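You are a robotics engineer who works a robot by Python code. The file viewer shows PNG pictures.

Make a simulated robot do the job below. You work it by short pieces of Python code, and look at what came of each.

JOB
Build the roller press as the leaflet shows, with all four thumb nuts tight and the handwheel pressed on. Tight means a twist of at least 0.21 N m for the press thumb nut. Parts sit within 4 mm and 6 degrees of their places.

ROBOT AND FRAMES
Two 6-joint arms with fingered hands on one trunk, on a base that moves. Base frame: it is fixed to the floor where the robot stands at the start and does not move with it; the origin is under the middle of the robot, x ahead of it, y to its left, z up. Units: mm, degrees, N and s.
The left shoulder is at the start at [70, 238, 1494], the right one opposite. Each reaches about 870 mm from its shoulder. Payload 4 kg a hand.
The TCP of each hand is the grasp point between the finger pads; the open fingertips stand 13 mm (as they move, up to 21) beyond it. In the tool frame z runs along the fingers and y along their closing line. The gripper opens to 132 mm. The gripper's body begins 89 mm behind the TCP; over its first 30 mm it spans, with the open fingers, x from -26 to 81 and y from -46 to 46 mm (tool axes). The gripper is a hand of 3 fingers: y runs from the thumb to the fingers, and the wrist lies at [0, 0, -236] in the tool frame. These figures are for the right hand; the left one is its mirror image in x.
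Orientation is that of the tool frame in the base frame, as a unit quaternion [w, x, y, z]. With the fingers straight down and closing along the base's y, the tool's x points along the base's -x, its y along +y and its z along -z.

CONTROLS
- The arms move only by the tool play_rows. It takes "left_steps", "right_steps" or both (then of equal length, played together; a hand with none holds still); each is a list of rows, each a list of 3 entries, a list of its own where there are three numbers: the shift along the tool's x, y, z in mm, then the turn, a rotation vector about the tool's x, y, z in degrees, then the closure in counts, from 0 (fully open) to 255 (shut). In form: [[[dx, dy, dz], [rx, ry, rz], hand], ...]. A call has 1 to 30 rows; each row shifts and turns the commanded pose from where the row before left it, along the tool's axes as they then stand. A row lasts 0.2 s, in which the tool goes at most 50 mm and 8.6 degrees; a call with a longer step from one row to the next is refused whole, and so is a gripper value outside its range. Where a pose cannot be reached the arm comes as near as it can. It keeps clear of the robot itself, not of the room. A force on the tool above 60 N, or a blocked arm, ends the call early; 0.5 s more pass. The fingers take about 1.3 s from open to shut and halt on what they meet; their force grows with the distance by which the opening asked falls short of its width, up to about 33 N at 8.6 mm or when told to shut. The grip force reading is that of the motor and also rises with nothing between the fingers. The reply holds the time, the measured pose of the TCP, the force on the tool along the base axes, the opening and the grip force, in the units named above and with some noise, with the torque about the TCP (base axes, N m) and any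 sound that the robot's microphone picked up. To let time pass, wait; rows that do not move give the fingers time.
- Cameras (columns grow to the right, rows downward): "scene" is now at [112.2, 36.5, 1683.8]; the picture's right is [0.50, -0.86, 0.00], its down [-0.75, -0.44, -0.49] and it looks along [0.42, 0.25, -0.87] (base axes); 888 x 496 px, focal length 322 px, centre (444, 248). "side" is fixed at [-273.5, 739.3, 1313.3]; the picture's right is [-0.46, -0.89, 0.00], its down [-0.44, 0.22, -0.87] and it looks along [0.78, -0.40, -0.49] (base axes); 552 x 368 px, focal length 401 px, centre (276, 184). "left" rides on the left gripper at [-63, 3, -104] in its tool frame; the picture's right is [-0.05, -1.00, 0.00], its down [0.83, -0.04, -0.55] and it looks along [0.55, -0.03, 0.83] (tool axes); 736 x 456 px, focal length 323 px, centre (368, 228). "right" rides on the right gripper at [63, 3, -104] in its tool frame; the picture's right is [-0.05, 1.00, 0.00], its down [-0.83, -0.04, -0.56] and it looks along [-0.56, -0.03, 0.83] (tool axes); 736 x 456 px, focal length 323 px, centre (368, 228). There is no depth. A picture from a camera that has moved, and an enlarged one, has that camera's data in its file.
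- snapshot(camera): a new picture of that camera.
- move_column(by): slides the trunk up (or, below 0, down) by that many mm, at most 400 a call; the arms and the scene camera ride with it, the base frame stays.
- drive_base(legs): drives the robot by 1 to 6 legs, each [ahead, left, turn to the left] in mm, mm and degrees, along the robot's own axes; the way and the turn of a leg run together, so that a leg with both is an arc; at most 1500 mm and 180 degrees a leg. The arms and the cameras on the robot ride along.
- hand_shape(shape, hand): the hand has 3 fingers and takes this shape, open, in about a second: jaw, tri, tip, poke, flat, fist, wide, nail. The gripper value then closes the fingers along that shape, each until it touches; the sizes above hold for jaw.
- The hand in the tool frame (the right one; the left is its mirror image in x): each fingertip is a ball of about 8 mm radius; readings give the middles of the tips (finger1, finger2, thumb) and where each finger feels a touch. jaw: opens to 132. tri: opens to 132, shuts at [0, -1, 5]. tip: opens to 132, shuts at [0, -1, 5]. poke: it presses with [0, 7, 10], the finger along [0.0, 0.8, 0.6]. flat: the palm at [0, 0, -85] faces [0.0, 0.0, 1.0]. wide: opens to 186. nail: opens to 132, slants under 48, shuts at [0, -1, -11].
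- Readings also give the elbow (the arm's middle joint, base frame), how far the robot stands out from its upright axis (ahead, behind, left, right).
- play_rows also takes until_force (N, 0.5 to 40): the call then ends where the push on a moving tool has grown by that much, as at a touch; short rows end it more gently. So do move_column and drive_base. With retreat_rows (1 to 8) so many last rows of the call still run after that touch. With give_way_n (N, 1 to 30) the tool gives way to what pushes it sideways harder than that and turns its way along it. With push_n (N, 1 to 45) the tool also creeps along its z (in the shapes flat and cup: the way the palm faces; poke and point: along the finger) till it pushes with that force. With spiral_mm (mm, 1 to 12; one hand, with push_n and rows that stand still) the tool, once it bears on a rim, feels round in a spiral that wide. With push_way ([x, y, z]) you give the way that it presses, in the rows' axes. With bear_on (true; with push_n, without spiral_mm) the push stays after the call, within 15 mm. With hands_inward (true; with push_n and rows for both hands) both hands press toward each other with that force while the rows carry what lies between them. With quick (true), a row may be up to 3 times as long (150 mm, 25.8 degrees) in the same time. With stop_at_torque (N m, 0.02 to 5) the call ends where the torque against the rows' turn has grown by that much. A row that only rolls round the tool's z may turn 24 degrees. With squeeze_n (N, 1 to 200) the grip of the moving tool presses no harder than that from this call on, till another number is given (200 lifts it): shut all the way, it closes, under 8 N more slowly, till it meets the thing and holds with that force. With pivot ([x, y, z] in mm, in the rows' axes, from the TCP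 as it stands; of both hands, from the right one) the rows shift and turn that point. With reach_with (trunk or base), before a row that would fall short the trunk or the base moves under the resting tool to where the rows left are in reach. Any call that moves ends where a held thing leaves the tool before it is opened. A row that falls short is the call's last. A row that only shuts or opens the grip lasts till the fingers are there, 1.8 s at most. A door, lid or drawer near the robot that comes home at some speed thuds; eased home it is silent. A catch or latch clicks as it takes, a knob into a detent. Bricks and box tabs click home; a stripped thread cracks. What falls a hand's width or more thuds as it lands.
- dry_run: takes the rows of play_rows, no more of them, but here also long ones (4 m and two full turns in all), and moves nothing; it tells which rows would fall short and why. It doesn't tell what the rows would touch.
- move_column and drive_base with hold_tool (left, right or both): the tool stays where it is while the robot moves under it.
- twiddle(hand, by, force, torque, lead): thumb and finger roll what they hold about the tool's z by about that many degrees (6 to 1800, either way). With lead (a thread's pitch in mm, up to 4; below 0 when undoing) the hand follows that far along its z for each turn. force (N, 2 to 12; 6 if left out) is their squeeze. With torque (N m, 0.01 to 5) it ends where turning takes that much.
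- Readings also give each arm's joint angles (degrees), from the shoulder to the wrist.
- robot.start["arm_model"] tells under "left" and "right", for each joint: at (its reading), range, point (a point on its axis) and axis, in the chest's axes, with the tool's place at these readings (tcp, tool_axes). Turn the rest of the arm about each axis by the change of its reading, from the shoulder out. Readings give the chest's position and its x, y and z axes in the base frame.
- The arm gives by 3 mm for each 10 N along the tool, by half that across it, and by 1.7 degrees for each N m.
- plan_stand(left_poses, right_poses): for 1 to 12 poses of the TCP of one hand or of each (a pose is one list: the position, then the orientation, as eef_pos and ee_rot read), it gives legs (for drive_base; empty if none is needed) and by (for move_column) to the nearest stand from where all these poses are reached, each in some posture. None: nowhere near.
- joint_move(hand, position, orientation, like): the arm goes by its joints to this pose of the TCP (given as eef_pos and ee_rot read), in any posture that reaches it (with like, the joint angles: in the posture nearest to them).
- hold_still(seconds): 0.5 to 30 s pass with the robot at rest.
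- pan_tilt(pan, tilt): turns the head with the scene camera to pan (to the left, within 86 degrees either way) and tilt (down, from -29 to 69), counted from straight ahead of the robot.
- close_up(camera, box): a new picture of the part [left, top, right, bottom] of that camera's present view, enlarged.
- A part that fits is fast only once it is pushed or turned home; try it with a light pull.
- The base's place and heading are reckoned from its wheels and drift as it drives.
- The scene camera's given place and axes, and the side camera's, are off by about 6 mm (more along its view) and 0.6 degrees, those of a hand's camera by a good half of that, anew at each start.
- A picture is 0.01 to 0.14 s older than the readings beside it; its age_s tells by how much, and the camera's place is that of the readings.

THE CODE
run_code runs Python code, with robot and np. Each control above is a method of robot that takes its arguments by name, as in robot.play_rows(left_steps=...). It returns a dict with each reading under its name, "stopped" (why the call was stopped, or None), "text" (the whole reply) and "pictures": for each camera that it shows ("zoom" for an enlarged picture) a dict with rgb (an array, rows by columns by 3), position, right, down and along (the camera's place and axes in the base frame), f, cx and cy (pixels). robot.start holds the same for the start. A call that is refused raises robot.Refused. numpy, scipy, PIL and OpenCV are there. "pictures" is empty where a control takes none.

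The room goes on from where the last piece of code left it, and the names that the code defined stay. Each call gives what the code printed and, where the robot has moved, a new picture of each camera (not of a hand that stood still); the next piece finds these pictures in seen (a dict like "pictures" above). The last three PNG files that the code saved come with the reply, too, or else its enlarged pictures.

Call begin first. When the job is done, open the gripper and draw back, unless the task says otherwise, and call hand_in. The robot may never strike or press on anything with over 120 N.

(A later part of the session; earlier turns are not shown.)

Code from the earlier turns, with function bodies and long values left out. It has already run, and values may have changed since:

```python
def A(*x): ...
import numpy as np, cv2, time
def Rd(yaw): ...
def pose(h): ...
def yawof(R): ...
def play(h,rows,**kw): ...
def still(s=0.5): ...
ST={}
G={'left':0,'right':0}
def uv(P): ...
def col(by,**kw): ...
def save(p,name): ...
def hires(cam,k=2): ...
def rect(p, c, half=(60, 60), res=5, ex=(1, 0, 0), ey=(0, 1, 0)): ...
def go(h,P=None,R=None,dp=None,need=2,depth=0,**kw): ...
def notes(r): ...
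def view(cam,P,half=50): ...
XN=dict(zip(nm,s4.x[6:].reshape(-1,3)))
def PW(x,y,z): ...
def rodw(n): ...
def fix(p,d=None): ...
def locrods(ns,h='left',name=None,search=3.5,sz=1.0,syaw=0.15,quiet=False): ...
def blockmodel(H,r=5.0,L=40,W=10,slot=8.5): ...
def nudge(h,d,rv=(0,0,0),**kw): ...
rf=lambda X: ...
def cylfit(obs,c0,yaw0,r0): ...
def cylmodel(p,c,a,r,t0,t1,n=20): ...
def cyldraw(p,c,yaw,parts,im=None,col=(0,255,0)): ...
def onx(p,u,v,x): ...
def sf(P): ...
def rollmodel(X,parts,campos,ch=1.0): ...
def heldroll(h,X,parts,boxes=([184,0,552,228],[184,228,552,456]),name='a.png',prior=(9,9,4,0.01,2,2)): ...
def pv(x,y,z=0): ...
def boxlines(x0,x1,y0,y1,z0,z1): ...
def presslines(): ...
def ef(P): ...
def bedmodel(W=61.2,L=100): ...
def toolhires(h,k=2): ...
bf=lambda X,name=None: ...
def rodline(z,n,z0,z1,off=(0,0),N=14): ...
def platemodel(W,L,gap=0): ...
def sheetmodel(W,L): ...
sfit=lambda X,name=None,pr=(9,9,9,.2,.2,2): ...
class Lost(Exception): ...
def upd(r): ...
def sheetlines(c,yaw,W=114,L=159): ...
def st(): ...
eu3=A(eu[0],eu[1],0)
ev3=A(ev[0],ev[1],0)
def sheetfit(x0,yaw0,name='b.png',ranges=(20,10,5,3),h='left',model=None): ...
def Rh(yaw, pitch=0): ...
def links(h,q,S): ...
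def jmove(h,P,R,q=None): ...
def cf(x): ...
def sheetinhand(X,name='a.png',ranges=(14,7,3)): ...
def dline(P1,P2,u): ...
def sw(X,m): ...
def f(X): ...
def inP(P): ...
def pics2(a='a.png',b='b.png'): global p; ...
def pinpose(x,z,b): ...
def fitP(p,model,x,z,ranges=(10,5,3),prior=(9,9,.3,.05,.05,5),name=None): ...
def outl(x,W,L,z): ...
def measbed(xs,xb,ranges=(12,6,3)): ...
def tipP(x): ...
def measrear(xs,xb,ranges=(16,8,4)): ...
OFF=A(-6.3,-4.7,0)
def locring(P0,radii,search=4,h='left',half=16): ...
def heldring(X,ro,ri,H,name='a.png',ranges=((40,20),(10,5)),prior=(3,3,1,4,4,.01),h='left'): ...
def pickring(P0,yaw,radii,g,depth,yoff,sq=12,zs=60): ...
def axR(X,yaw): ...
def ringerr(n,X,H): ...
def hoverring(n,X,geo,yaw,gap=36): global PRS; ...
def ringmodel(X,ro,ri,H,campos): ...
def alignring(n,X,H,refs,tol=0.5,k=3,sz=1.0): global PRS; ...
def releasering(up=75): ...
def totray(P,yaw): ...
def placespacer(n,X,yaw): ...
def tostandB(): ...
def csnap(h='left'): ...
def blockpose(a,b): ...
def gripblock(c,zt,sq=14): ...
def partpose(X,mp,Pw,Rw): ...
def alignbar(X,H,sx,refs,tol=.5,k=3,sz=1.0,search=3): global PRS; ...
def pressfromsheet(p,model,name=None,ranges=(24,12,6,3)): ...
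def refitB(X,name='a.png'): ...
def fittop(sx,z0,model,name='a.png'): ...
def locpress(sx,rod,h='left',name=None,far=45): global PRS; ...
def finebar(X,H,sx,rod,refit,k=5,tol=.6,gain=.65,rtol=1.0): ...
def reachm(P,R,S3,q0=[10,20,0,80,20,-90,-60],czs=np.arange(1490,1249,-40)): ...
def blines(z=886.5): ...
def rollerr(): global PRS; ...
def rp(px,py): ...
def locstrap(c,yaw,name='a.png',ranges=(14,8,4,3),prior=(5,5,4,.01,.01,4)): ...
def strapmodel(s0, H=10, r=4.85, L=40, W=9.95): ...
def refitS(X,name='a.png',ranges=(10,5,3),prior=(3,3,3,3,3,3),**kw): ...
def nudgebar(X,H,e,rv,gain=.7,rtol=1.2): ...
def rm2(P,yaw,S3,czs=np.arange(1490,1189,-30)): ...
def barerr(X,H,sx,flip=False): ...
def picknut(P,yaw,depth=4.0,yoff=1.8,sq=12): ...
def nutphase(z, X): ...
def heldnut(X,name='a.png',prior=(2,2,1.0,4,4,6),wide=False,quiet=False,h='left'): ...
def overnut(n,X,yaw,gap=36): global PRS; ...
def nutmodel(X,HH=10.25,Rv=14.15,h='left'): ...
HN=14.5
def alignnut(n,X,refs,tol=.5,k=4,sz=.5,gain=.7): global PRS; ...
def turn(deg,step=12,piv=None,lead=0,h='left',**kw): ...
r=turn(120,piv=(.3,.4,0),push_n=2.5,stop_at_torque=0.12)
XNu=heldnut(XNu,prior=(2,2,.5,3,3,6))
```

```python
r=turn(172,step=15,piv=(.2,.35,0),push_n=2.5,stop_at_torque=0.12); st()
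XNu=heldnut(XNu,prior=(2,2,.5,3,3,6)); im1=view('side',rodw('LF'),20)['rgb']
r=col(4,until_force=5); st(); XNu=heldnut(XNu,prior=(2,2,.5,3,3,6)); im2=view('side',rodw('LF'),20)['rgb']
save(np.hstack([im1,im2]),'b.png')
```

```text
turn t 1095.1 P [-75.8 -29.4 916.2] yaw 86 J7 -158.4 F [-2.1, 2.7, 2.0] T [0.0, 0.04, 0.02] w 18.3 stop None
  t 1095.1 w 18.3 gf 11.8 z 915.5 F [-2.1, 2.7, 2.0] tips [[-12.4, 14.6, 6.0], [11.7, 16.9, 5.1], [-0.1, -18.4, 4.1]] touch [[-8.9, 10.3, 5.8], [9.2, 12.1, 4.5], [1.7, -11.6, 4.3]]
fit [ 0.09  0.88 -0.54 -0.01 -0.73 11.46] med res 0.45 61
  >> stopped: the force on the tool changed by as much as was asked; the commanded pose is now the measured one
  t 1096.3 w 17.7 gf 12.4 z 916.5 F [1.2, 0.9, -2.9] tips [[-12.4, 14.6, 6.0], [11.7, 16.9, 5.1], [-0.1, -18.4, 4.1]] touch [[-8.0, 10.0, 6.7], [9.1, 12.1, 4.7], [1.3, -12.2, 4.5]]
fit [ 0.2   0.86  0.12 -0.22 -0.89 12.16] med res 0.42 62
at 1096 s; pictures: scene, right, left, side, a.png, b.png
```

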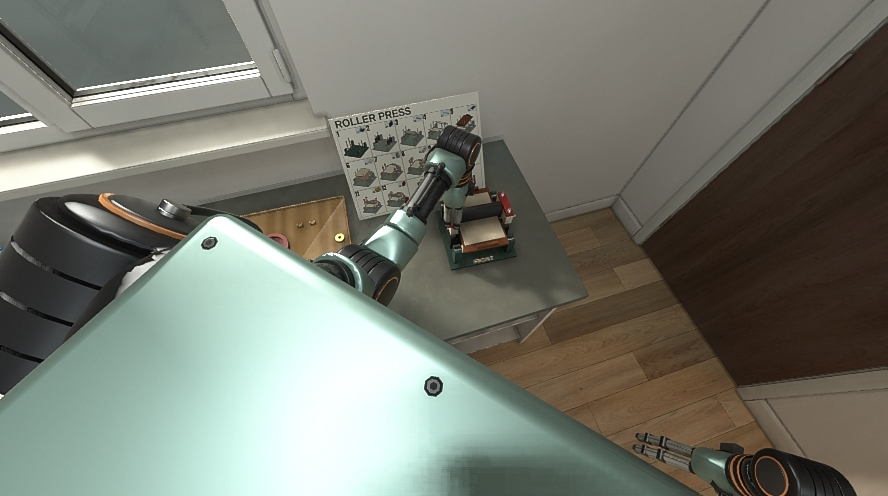

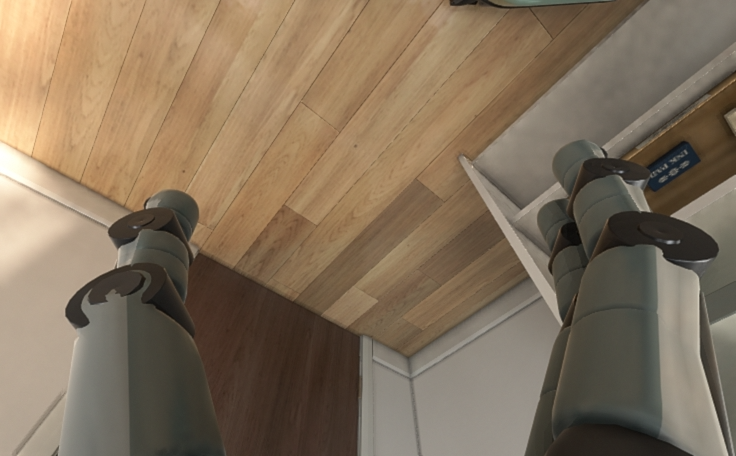

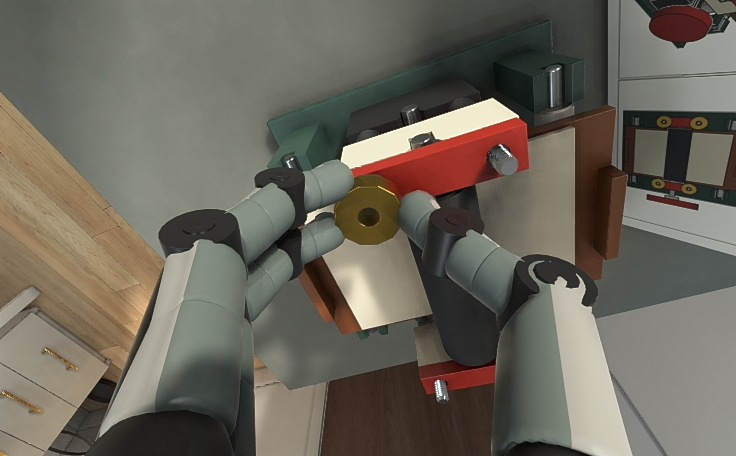

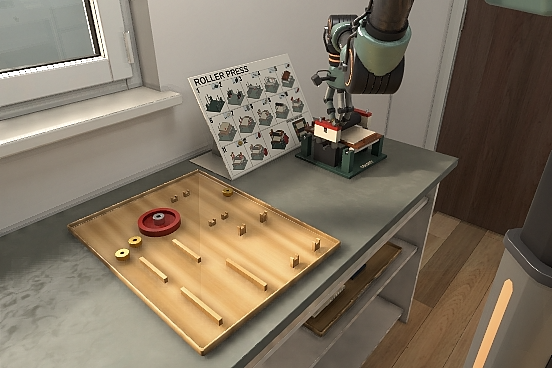

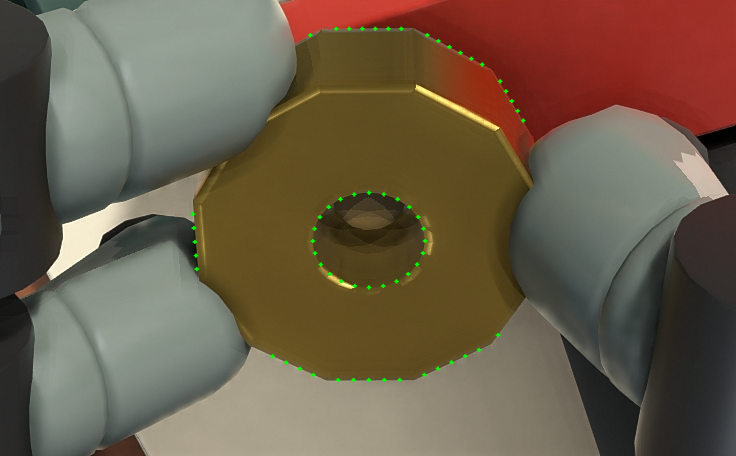

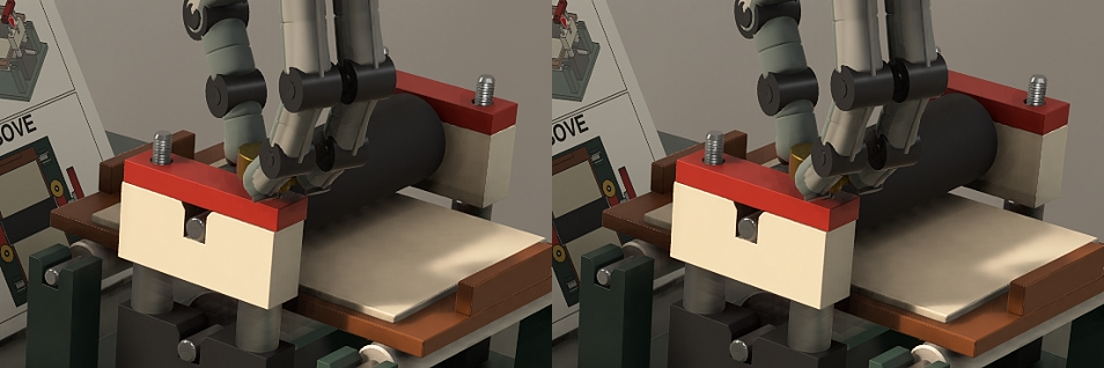

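```python
def nutfree(X,name='a.png'):
    # nut on its rod, seen with the fingers open; axis taken as the tool's z
    X=np.array(X,float); X[3:5]=0
    return heldnut(X,name=name,prior=(3,3,1.0,.5,.5,6),wide=True,quiet=True)
def stroke(X,zt=1.2,tq=.12,sq=12,step=20,maxdeg=330):
    grip0=play('left',[[[0,0,0],[0,0,0],188]]); notes(grip0)
    j7=ST['left_joint angles'][6]; turn(-(164-j7),step=23.5,piv=(0,1.0,0))
    X=nutfree(A(0,1,X[2],0,0,0)); d=A(X[0]+.1,X[1]-1.0,X[2]-zt); print('  nut in tool',X.round(2))
    if np.hypot(d[0],d[1])>.9 or abs(d[2])>1.0:
        t,R=pose('left'); nudge('left',R@(d*.7)); X=nutfree(np.r_[X[:3]-d*.7,0,0,0]); print('  nut in tool',X.round(2))
    r=play('left',[[[0,0,0],[0,0,0],255]]*2,squeeze_n=sq); notes(r)
    r=turn(min(maxdeg,ST['left_joint angles'][6]+163),step=step,piv=(X[0]*.5,X[1],0),push_n=1.5,stop_at_torque=tq)
    X=heldnut(X,prior=(2,2,1,1,1,6),name='b.png'); t,R=pose('left'); print('  top z %.1f'%inP(t+R@X[:3])[2])
    return X,r
XNu,r=stroke(XNu); st()
save(view('side',rodw('LF'),20),'c.png')
```

```text
turn t 1100.9 P [-77.2 -28.5 918.7] yaw 49 J7 164.3 F [-0.1, 0.1, -0.2] T [-0.03, 0.0, -0.02] w 34.7 stop None
  nut in tool [-0.61  0.06  1.14  0.04 -1.12  4.34]
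  nut in tool [-0.53  0.18  1.35 -0.01 -0.92  4.24]
  turn t 1107.3 P [-74.6 -29.6 918.1] yaw 81 J7 -163.0 F [2.3, -2.0, 0.9] T [-0.03, -0.03, 0.03] w 18.3 stop None
fit [-0.98  1.24  0.62  0.24 -0.75  3.82] med res 0.07 60
  top z 917.5
  t 1107.3 w 18.3 gf 11.8 z 917.4 F [2.3, -2.0, 0.9] tips [[-12.6, 15.8, 4.4], [11.9, 15.6, 4.1], [0.1, -17.7, 4.1]] touch [[-7.5, 11.2, 4.8], [6.1, 12.4, 4.4], [-0.2, -12.0, 4.4]]
at 1107 s; pictures: scene, left, side, a.png, b.png, c.png
```

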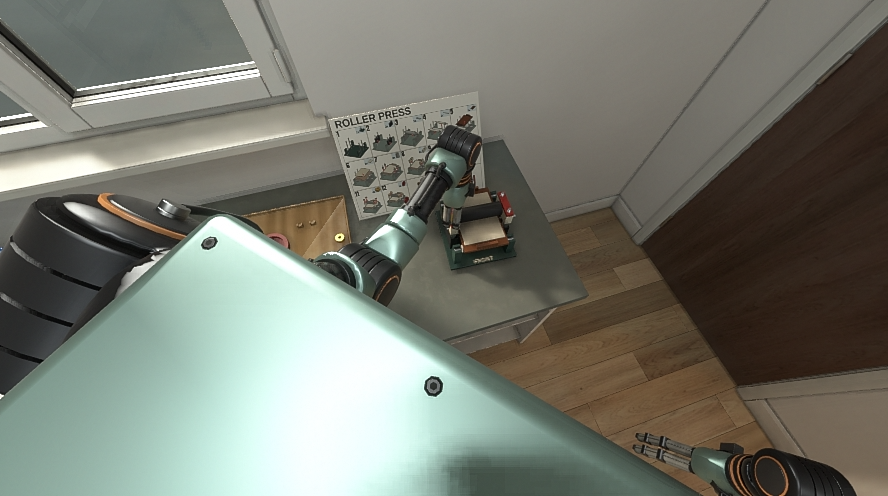

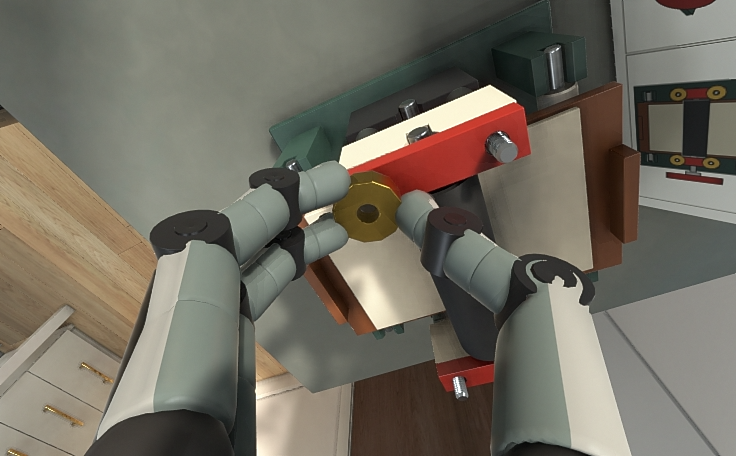

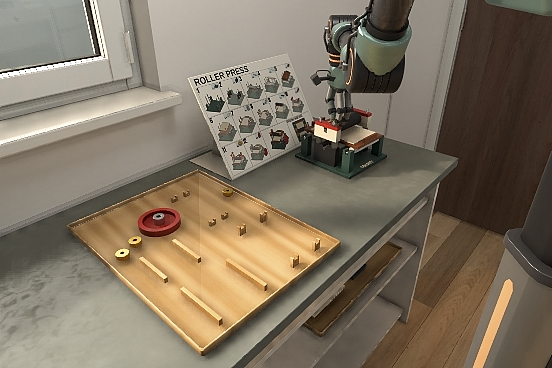

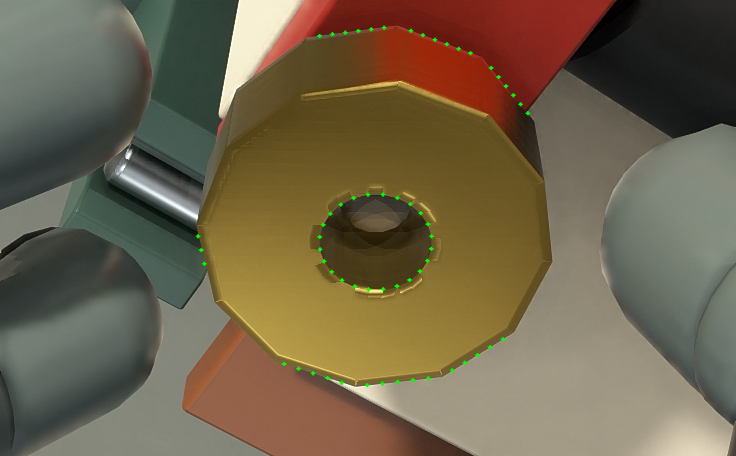

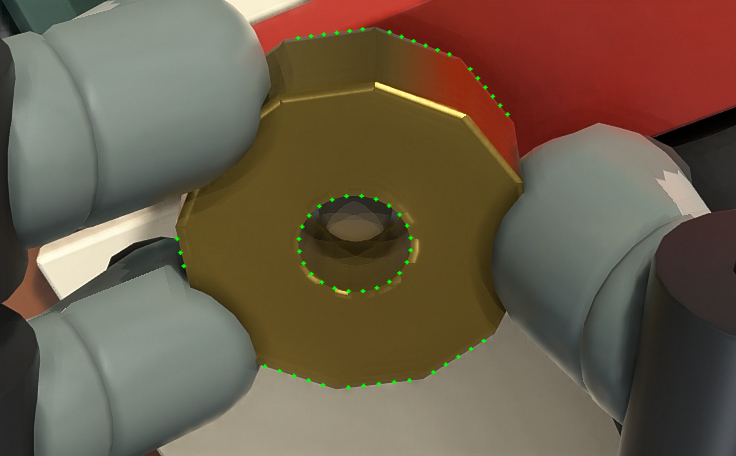

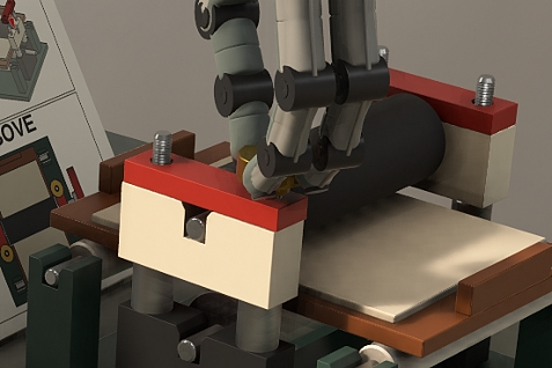

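```python
for i in range(4):
    XNu,r=stroke(XNu)
    if r['stopped']: break
st(); save(view('side',rodw('LF'),20),'c.png')
```

```text
turn t 1111.9 P [-74.5 -28.2 915.7] yaw 49 J7 164.2 F [-0.3, 0.4, -0.9] T [-0.02, -0.02, 0.01] w 34.9 stop None
  nut in tool [-0.58  0.29  0.37  0.06 -0.92  0.9 ]
  turn t 1117.7 P [-75.1 -29.  914.2] yaw 81 J7 -162.9 F [0.5, 0.1, 2.5] T [-0.03, -0.02, 0.05] w 16.6 stop None
fit [-0.71  1.7   0.02  0.08 -0.72 -3.07] med res 0.08 58
  top z 914.2
  turn t 1122.1 P [-75.1 -28.7 912.7] yaw 48 J7 164.1 F [-0.2, 0.0, 0.3] T [0.0, -0.01, 0.0] w 33.8 stop None
  nut in tool [-0.65  0.97 -1.65  0.15 -0.78 -6.17]
  nut in tool [-1.02  0.9  -0.42  0.13 -0.79 -6.39]
  turn t 1128.4 P [-74.1 -28.9 912.5] yaw 81 J7 -162.9 F [0.3, 0.0, 1.4] T [-0.02, -0.02, 0.02] w 19.8 stop None
fit [ -1.03   1.57  -0.6    0.02  -0.67 -11.42] med res 0.09 56
  top z 913.1
  turn t 1132.7 P [-74.9 -28.5 911.6] yaw 48 J7 164.0 F [-0.1, -0.1, 0.2] T [-0.02, 0.0, -0.04] w 34.9 stop None
  nut in tool [-0.83  1.64 -1.21 -0.04 -0.77 15.38]
  nut in tool [ -0.46   0.17   0.59   0.16  -0.72 -14.54]
  >> stopped in row 13 (left hand): the torque grew by the amount asked; the commanded pose is now the measured one
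  turn t 1138.5 P [-74.9 -27.8 911.4] yaw 173 J7 -71.4 F [1.6, -1.4, 0.3] T [0.01, 0.01, 0.0] w 19.9 stop stopped in row 13 (left hand): the torque grew by the amount asked; the commanded pose is now the measured one
fit [-1.98  0.49 -0.9   0.02 -0.29 -3.06] med res 0.39 59
  top z 912.3
  t 1138.5 w 19.9 gf 11.9 z 910.7 F [1.6, -1.4, 0.3] tips [[-12.5, 15.5, 5.3], [12.0, 13.5, 3.3], [0.2, -18.8, 3.2]] touch [[-6.4, 13.0, 5.5], [7.9, 10.0, 3.8], [0.4, -12.4, 4.6]]
at 1139 s; pictures: scene, left, side, a.png, b.png, c.png
```

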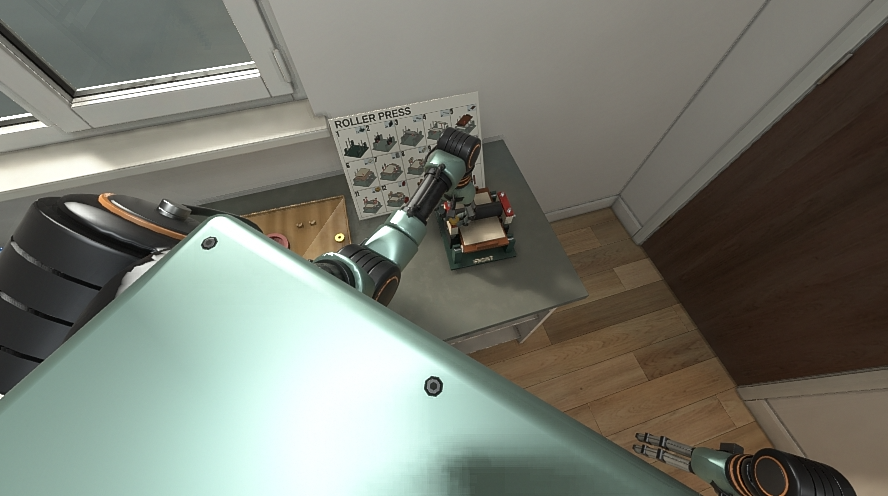

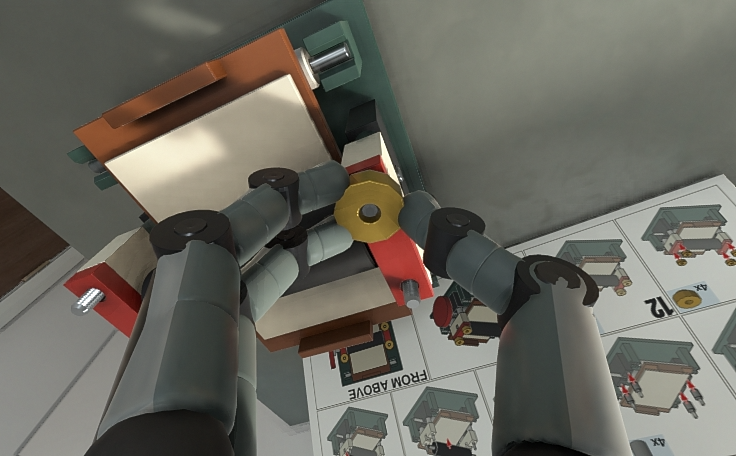

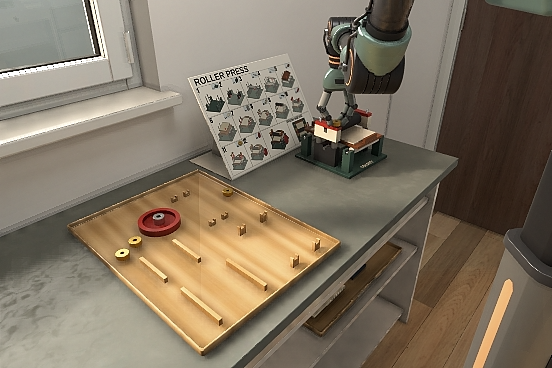

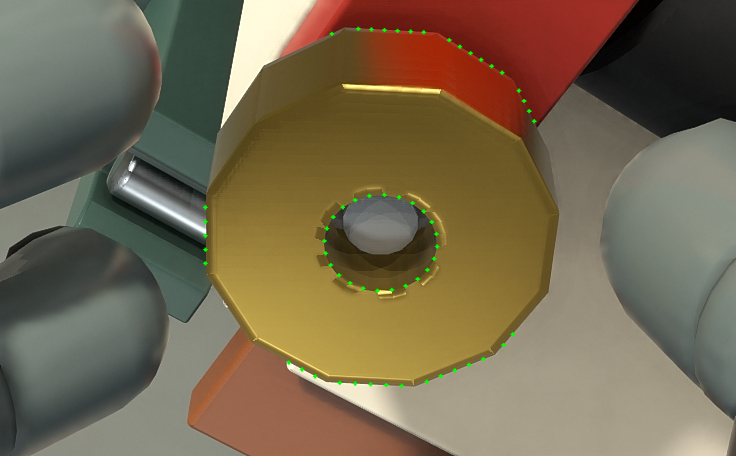

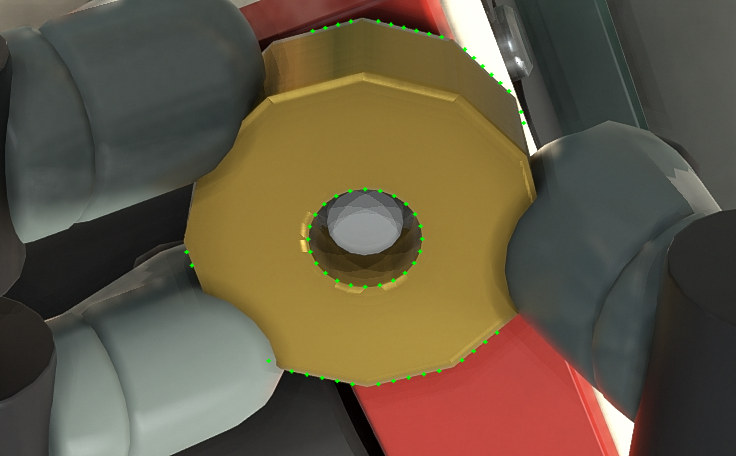

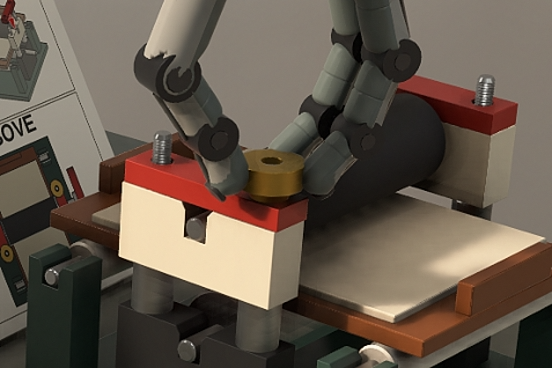

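```python
def tz(n=2):
    v=[]
    for i in range(n): still(.5); v.append(ST['left_ft_torque'][2])
    return float(np.mean(v))
def regrip(X,zt=1.5,sq=26):
    play('left',[[[0,0,0],[0,0,0],188]])
    X=nutfree(X)
    for k in range(2):
        d=A(X[0]+.3,X[1]-1.0,X[2]-zt); print('  nut in tool',X.round(2))
        if np.hypot(d[0],d[1])<.9 and abs(d[2])<1.0: break
        t,R=pose('left'); nudge('left',R@(d*.7)); X=nutfree(np.r_[X[:3]-d*.7,0,0,0])
    z0=tz(3); r=play('left',[[[0,0,0],[0,0,0],255]]*2,squeeze_n=sq); notes(r); st()
    X=heldnut(X,prior=(2,2,1,1,1,6),name='b.png'); print('zero',z0); return X,z0
XNu,z0=regrip(XNu)
rec=[]
for i in range(8):
    r=turn(2.0,step=2,piv=(XNu[0]*.5,XNu[1],0),stop_at_torque=.3); T_=tz()-z0
    XNu=heldnut(XNu,prior=(2,2,1,1,1,6),name='b.png',quiet=True); print('   torque %.3f phase %.1f J7 %.1f'%(T_,XNu[5],ST['left_joint angles'][6]))
    if T_>.27 or r['stopped']: break
st()
```

```text
nut in tool [-1.66  0.37 -0.83 -0.06 -0.2  -3.19]
  nut in tool [-1.34  0.85  0.32 -0.05 -0.23 -3.16]
  t 1143.6 w 18.4 gf 18.1 z 912.0 F [-0.1, -0.1, -0.1] tips [[-12.6, 14.8, 5.0], [11.3, 16.7, 5.7], [0.2, -18.2, 3.3]] touch [[-6.3, 12.4, 5.2], [7.8, 12.1, 5.2], [-0.2, -11.7, 4.3]]
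fit [-0.49  1.34  1.   -0.43 -0.21 -3.63] med res 0.06 59
zero -0.0033333333333333327
  turn t 1144.1 P [-76.9 -29.5 912.6] yaw 171 J7 -73.4 F [1.0, 0.4, 0.1] T [-0.02, 0.01, 0.09] w 18.4 stop None
   torque 0.063 phase -5.4 J7 -73.4
  turn t 1145.5 P [-76.9 -29.3 912.4] yaw 169 J7 -75.2 F [-0.3, 0.3, -0.4] T [-0.01, 0.05, 0.11] w 17.9 stop None
   torque 0.128 phase -6.6 J7 -75.2
  turn t 1147.0 P [-76.8 -29.1 912.4] yaw 167 J7 -77.2 F [-1.2, 0.0, 0.3] T [-0.08, 0.03, 0.17] w 18.3 stop None
   torque 0.178 phase -7.8 J7 -77.2
  turn t 1148.4 P [-76.8 -29.2 912.4] yaw 165 J7 -79.2 F [-1.2, -0.4, 0.1] T [-0.02, 0.02, 0.11] w 18.3 stop None
   torque 0.108 phase -6.7 J7 -79.3
  turn t 1149.9 P [-76.7 -29.  912.4] yaw 163 J7 -81.0 F [-1.8, 1.8, -0.2] T [-0.03, 0.02, 0.12] w 18.3 stop None
   torque 0.148 phase -7.5 J7 -81.0
  turn t 1151.3 P [-76.7 -29.  912.3] yaw 161 J7 -83.2 F [-2.4, 2.2, -0.2] T [0.01, 0.05, 0.14] w 18.3 stop None
   torque 0.138 phase -7.6 J7 -83.3
  turn t 1152.7 P [-76.6 -29.1 912.3] yaw 159 J7 -85.0 F [-0.9, 2.7, -0.5] T [0.01, 0.0, 0.14] w 18.3 stop None
   torque 0.153 phase -7.6 J7 -85.0
  turn t 1154.2 P [-76.6 -29.1 912.3] yaw 157 J7 -87.4 F [0.4, 2.6, -0.2] T [-0.01, -0.06, 0.16] w 18.3 stop None
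   torque 0.168 phase -7.9 J7 -87.4
  t 1155.2 w 18.3 gf 26.2 z 911.6 F [0.5, 3.0, 0.6] tips [[-12.6, 14.8, 5.0], [12.1, 15.6, 3.6], [-0.3, -18.4, 3.1]] touch [[-8.0, 10.3, 4.7], [7.7, 12.5, 4.6], [-0.2, -12.1, 3.6]]
at 1155 s; pictures: scene, left, side, a.png, b.png
```

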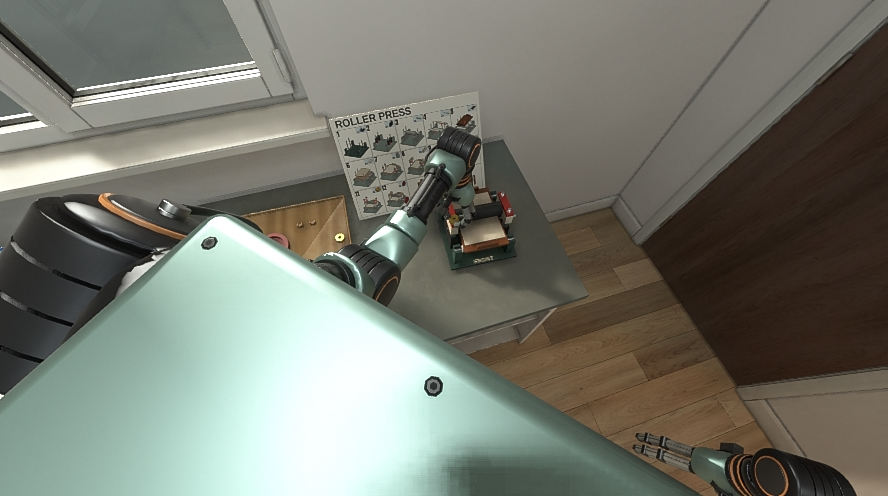

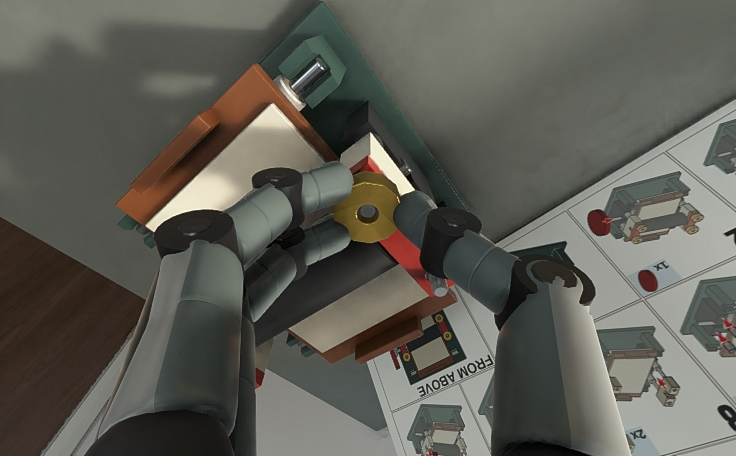

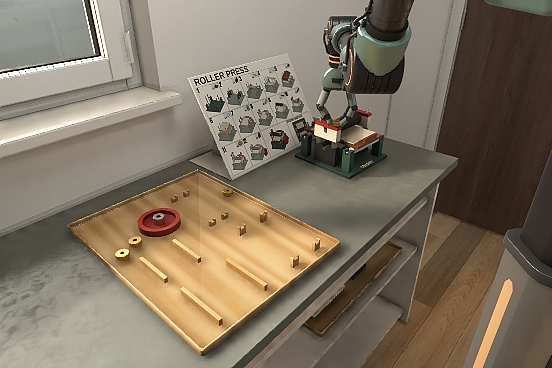

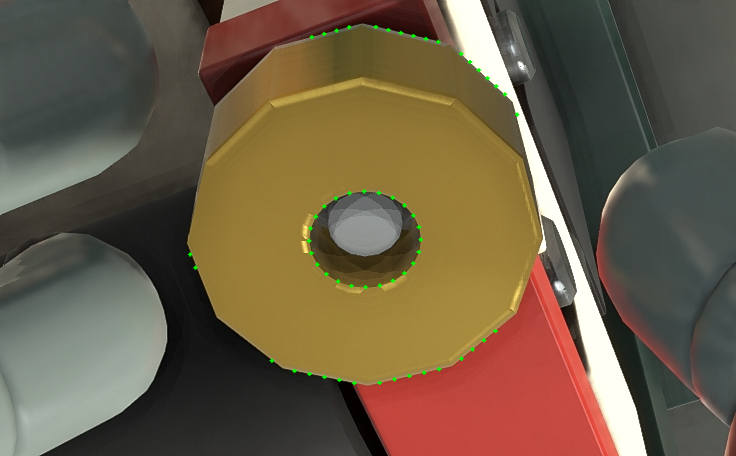

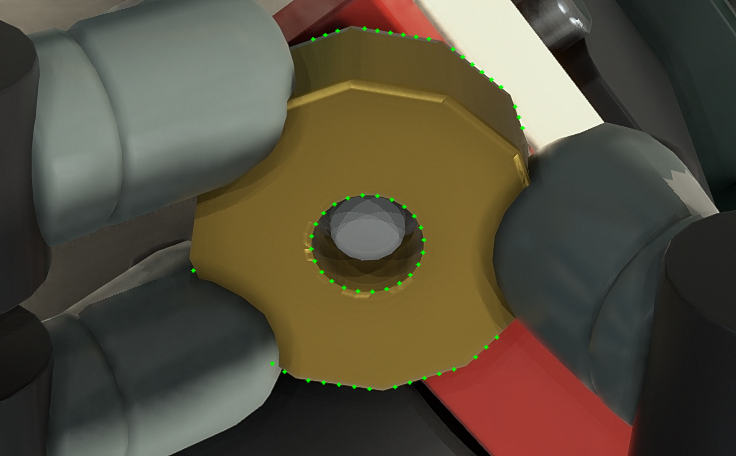

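```python
def tighten(X,z0,target=.30,n=12,step=3):
    for i in range(n):
        r=play('left',[[[0,0,0],[0,0,float(step)],255]],pivot=[float(X[0]*.5),float(X[1]),0.],stop_at_torque=.3); notes(r); T_=tz()-z0
        X=heldnut(X,prior=(2,2,1,1,1,6),name='b.png',quiet=True); j=ST['left_joint angles'][6]
        print('   torque %.3f phase %.1f J7 %.1f nut angle %.1f F'%(T_,X[5],j,(X[5]-j)%30),ST['left_wrist_force'],'gf',ST['left_grip_force'])
        if T_>target or r['stopped'] or j<-162: break
    return X,T_
XNu,T_=tighten(XNu,z0); st()
```

```text
torque 0.198 phase -8.0 J7 -90.1 nut angle 22.1 F [2.2, 0.8, 0.0] gf 25.9
   torque 0.173 phase -7.9 J7 -93.4 nut angle 25.5 F [1.9, -0.4, -0.8] gf 25.8
   torque 0.188 phase -8.1 J7 -96.1 nut angle 28.0 F [0.9, 1.7, 0.2] gf 26.1
   torque 0.173 phase -8.0 J7 -99.2 nut angle 1.2 F [2.1, -0.2, 0.0] gf 26.4
   torque 0.198 phase -8.5 J7 -102.1 nut angle 3.6 F [2.6, -0.3, 0.7] gf 26.1
   torque 0.193 phase -8.8 J7 -105.1 nut angle 6.3 F [0.6, -0.5, -0.2] gf 25.9
   torque 0.193 phase -9.3 J7 -108.2 nut angle 8.9 F [-2.0, -1.3, -1.9] gf 26.4
   torque 0.193 phase -9.4 J7 -111.1 nut angle 11.7 F [-2.1, -0.2, -2.4] gf 26.2
   torque 0.213 phase -9.9 J7 -114.2 nut angle 14.3 F [-3.1, 0.0, -0.9] gf 25.6
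   torque 0.203 phase -10.1 J7 -117.1 nut angle 17.0 F [-3.7, 1.8, -0.7] gf 25.9
   torque 0.198 phase -10.3 J7 -120.2 nut angle 19.9 F [-3.8, 1.5, 0.4] gf 25.6
   torque 0.203 phase -10.7 J7 -123.2 nut angle 22.5 F [-3.3, 2.2, 0.0] gf 25.5
  t 1174.7 w 18.2 gf 25.5 z 912.8 F [-3.3, 2.2, 0.0] tips [[-12.6, 14.8, 5.0], [11.7, 14.6, 4.9], [-0.4, -17.3, 2.8]] touch [[-8.8, 12.3, 5.4], [7.9, 12.8, 4.5], [-0.5, -11.3, 2.7]]
at 1175 s; pictures: scene, left, side, b.png
```

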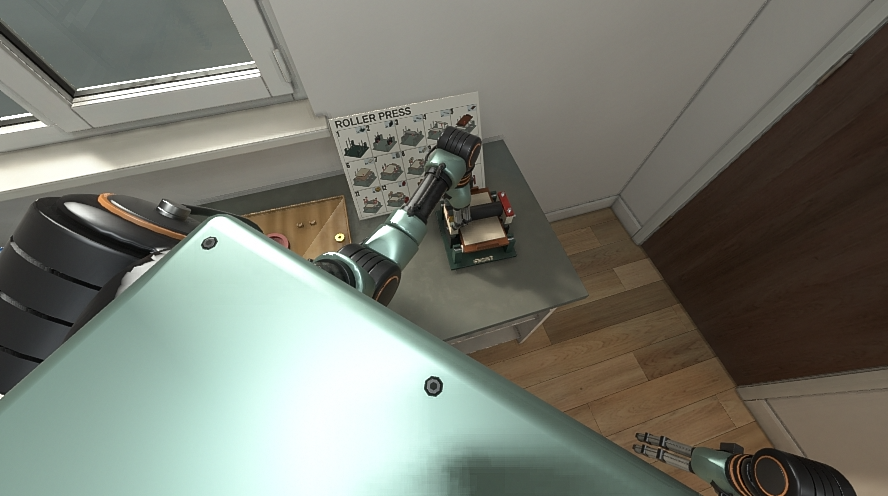

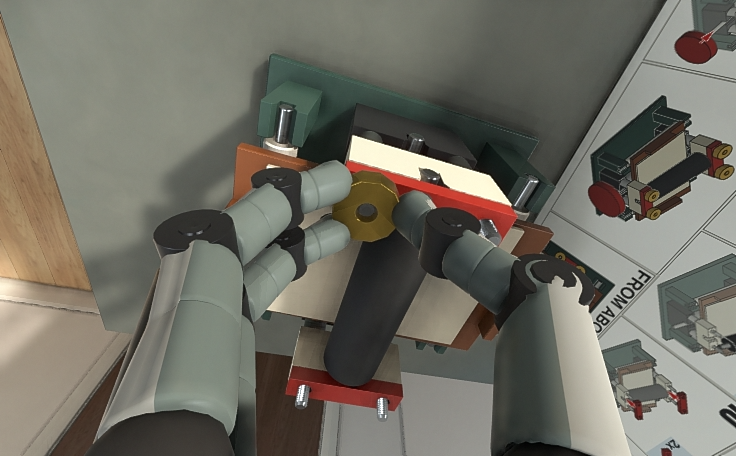

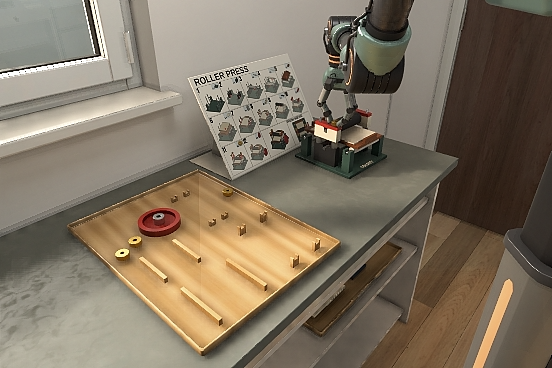

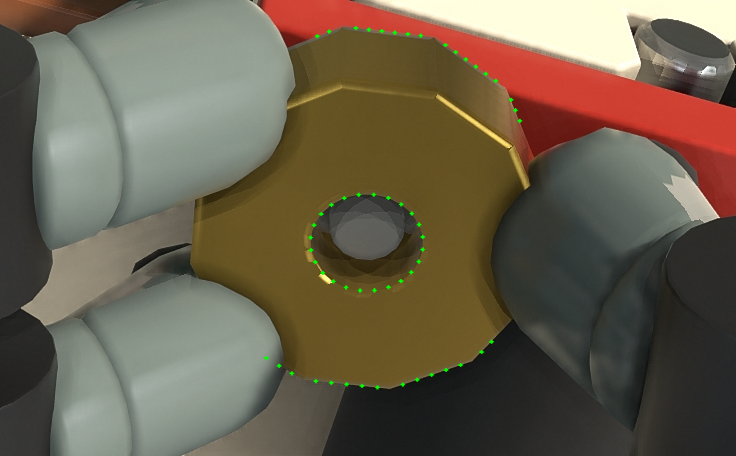

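```python
play('left',[[[0,0,0],[0,0,0],188]]); turn(-180,step=23,piv=(-.3,1,0))
XNu,z0=regrip(XNu,zt=1.2)
XNu,T_=tighten(XNu,z0,target=.285,n=16,step=6); st()
```

```text
turn t 1178.9 P [-76.  -30.9 914.7] yaw 301 J7 56.7 F [-0.6, 0.2, -0.3] T [0.01, 0.0, 0.0] w 36.6 stop None
  nut in tool [ -0.96   1.38   1.62  -0.33  -1.33 -11.92]
  t 1182.1 w 20.2 gf 17.8 z 911.9 F [-0.2, 0.0, 0.4] tips [[-11.5, 15.8, 4.2], [11.7, 15.1, 5.3], [0.1, -17.1, 3.0]] touch [[-7.6, 12.3, 4.8], [7.5, 13.4, 4.7], [0.5, -10.8, 3.1]]
fit [ -1.08   1.69   1.09  -0.68  -1.61 -12.05] med res 0.26 57
zero 0.006666666666666667
   torque 0.233 phase -15.9 J7 51.1 nut angle 23.0 F [-1.8, -0.3, 0.3] gf 25.5
   torque 0.258 phase 14.4 J7 45.2 nut angle 29.2 F [0.4, 1.0, 0.6] gf 25.5
   torque 0.243 phase 14.4 J7 38.9 nut angle 5.5 F [-1.1, 0.5, -0.1] gf 26.2
   torque 0.243 phase 14.1 J7 33.2 nut angle 10.9 F [-1.8, -2.1, -0.4] gf 25.4
   torque 0.263 phase 13.6 J7 26.9 nut angle 16.7 F [-1.6, -1.7, 0.5] gf 26.5
   torque 0.298 phase 13.7 J7 21.1 nut angle 22.6 F [-1.3, -2.4, -0.5] gf 25.6
  t 1191.5 w 19.2 gf 25.6 z 913.7 F [-1.3, -2.4, -0.5] tips [[-11.8, 16.9, 4.3], [11.7, 15.1, 5.3], [0.1, -17.1, 3.0]] touch [[-9.4, 11.8, 5.2], [8.0, 13.5, 5.1], [1.2, -11.1, 2.7]]
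at 1191 s; pictures: scene, left, side, a.png, b.png
```

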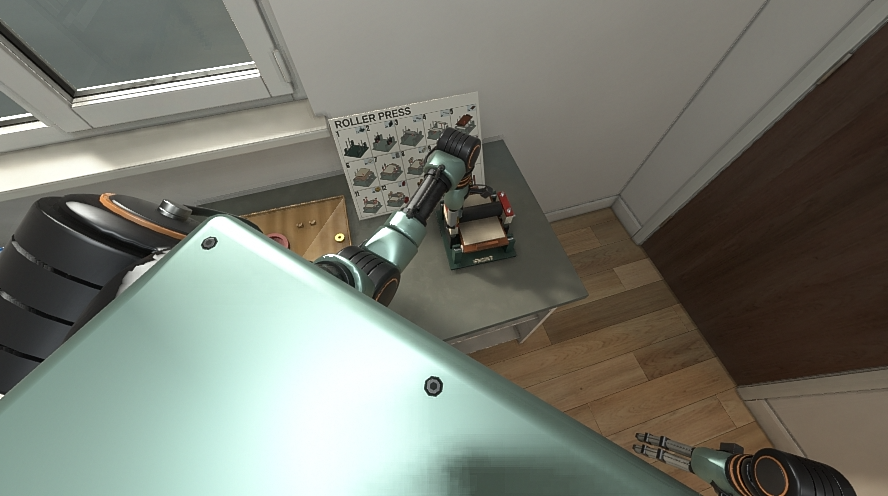

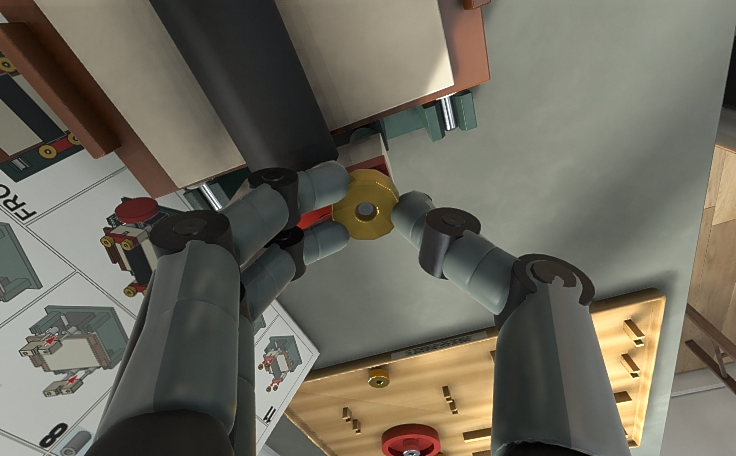

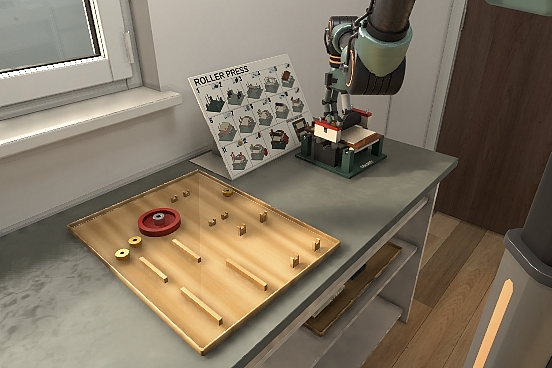

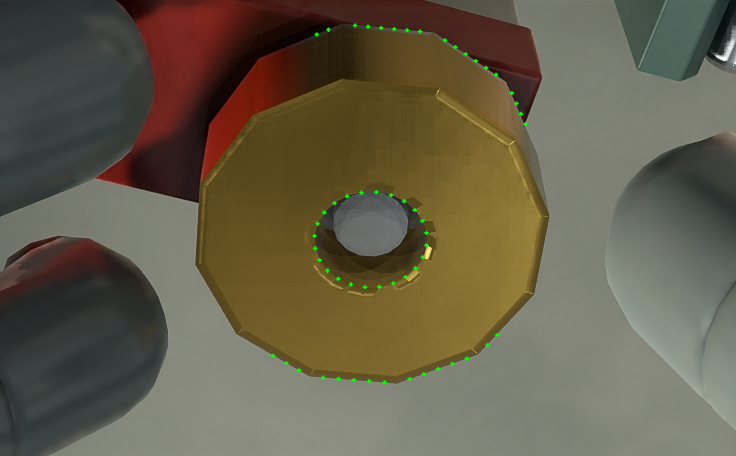

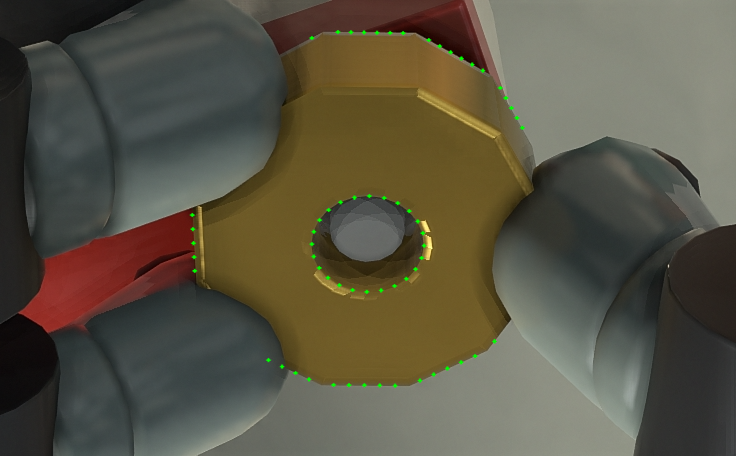

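```python
print(tz(4)-z0)
XNu,T_=tighten(XNu,z0,target=.31,n=2,step=6); print(tz(4)-z0)
TORQ={'LF':T_}
def offnut():
    play('left',[[[0,0,0],[0,0,0],186]]); r=col(30,until_force=5); go('left',dp=[0,0,15],step=15,quiet=True)
offnut(); save(view('side',rodw('LF'),40),'c.png')
go('left',PW(-200,0,955),Rd(230),quiet=True); go('left',[540,450,880],Rd(200),quiet=True)
for k in('nut1','nut2'): print(k,uv(XN[k]))
N1=XN['nut1']+OFF+A(.5,1,0); N2=XN['nut2']+OFF+A(.5,1,0)
go('left',[N1[0],N1[1],840],Rd(226),g=188); print(ST['chest position'],ST['left_joint angles'])
N1,im=locring(N1,[4.3,13.4],4); N2,im2=locring(N2,[4.3,13.4],4); print(N1,N2)
p=fix(hires('left',2)); save(rect(p,N1,(70,60),7,ex=-ev3,ey=eu3),'b.png')
```

```text
0.2833333333333334
   torque 0.343 phase 12.9 J7 15.1 nut angle 27.8 F [-1.0, -2.9, -0.4] gf 26.2
0.33333333333333337
nut1 [683.82 517.45 781.82]
nut2 [702.19 476.77 781.72]
left t 1207.8 p [441.6 720.3 837.8] yaw -134.1 z [ 0. -0. -1.] F [0.6, 0.0, 0.2] T [-0.03, -0.01, 0.04] w 34.0 gf 0.0 stop None
[0.4, 120.0, 1449.7] [-18.0, 55.8, 0.0, 33.5, 87.5, -52.0, -79.6]
[443.06 727.17 781.82] [474.94 695.22 781.72]
at 1208 s; pictures: scene, right, left, side, c.png, b.png
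```

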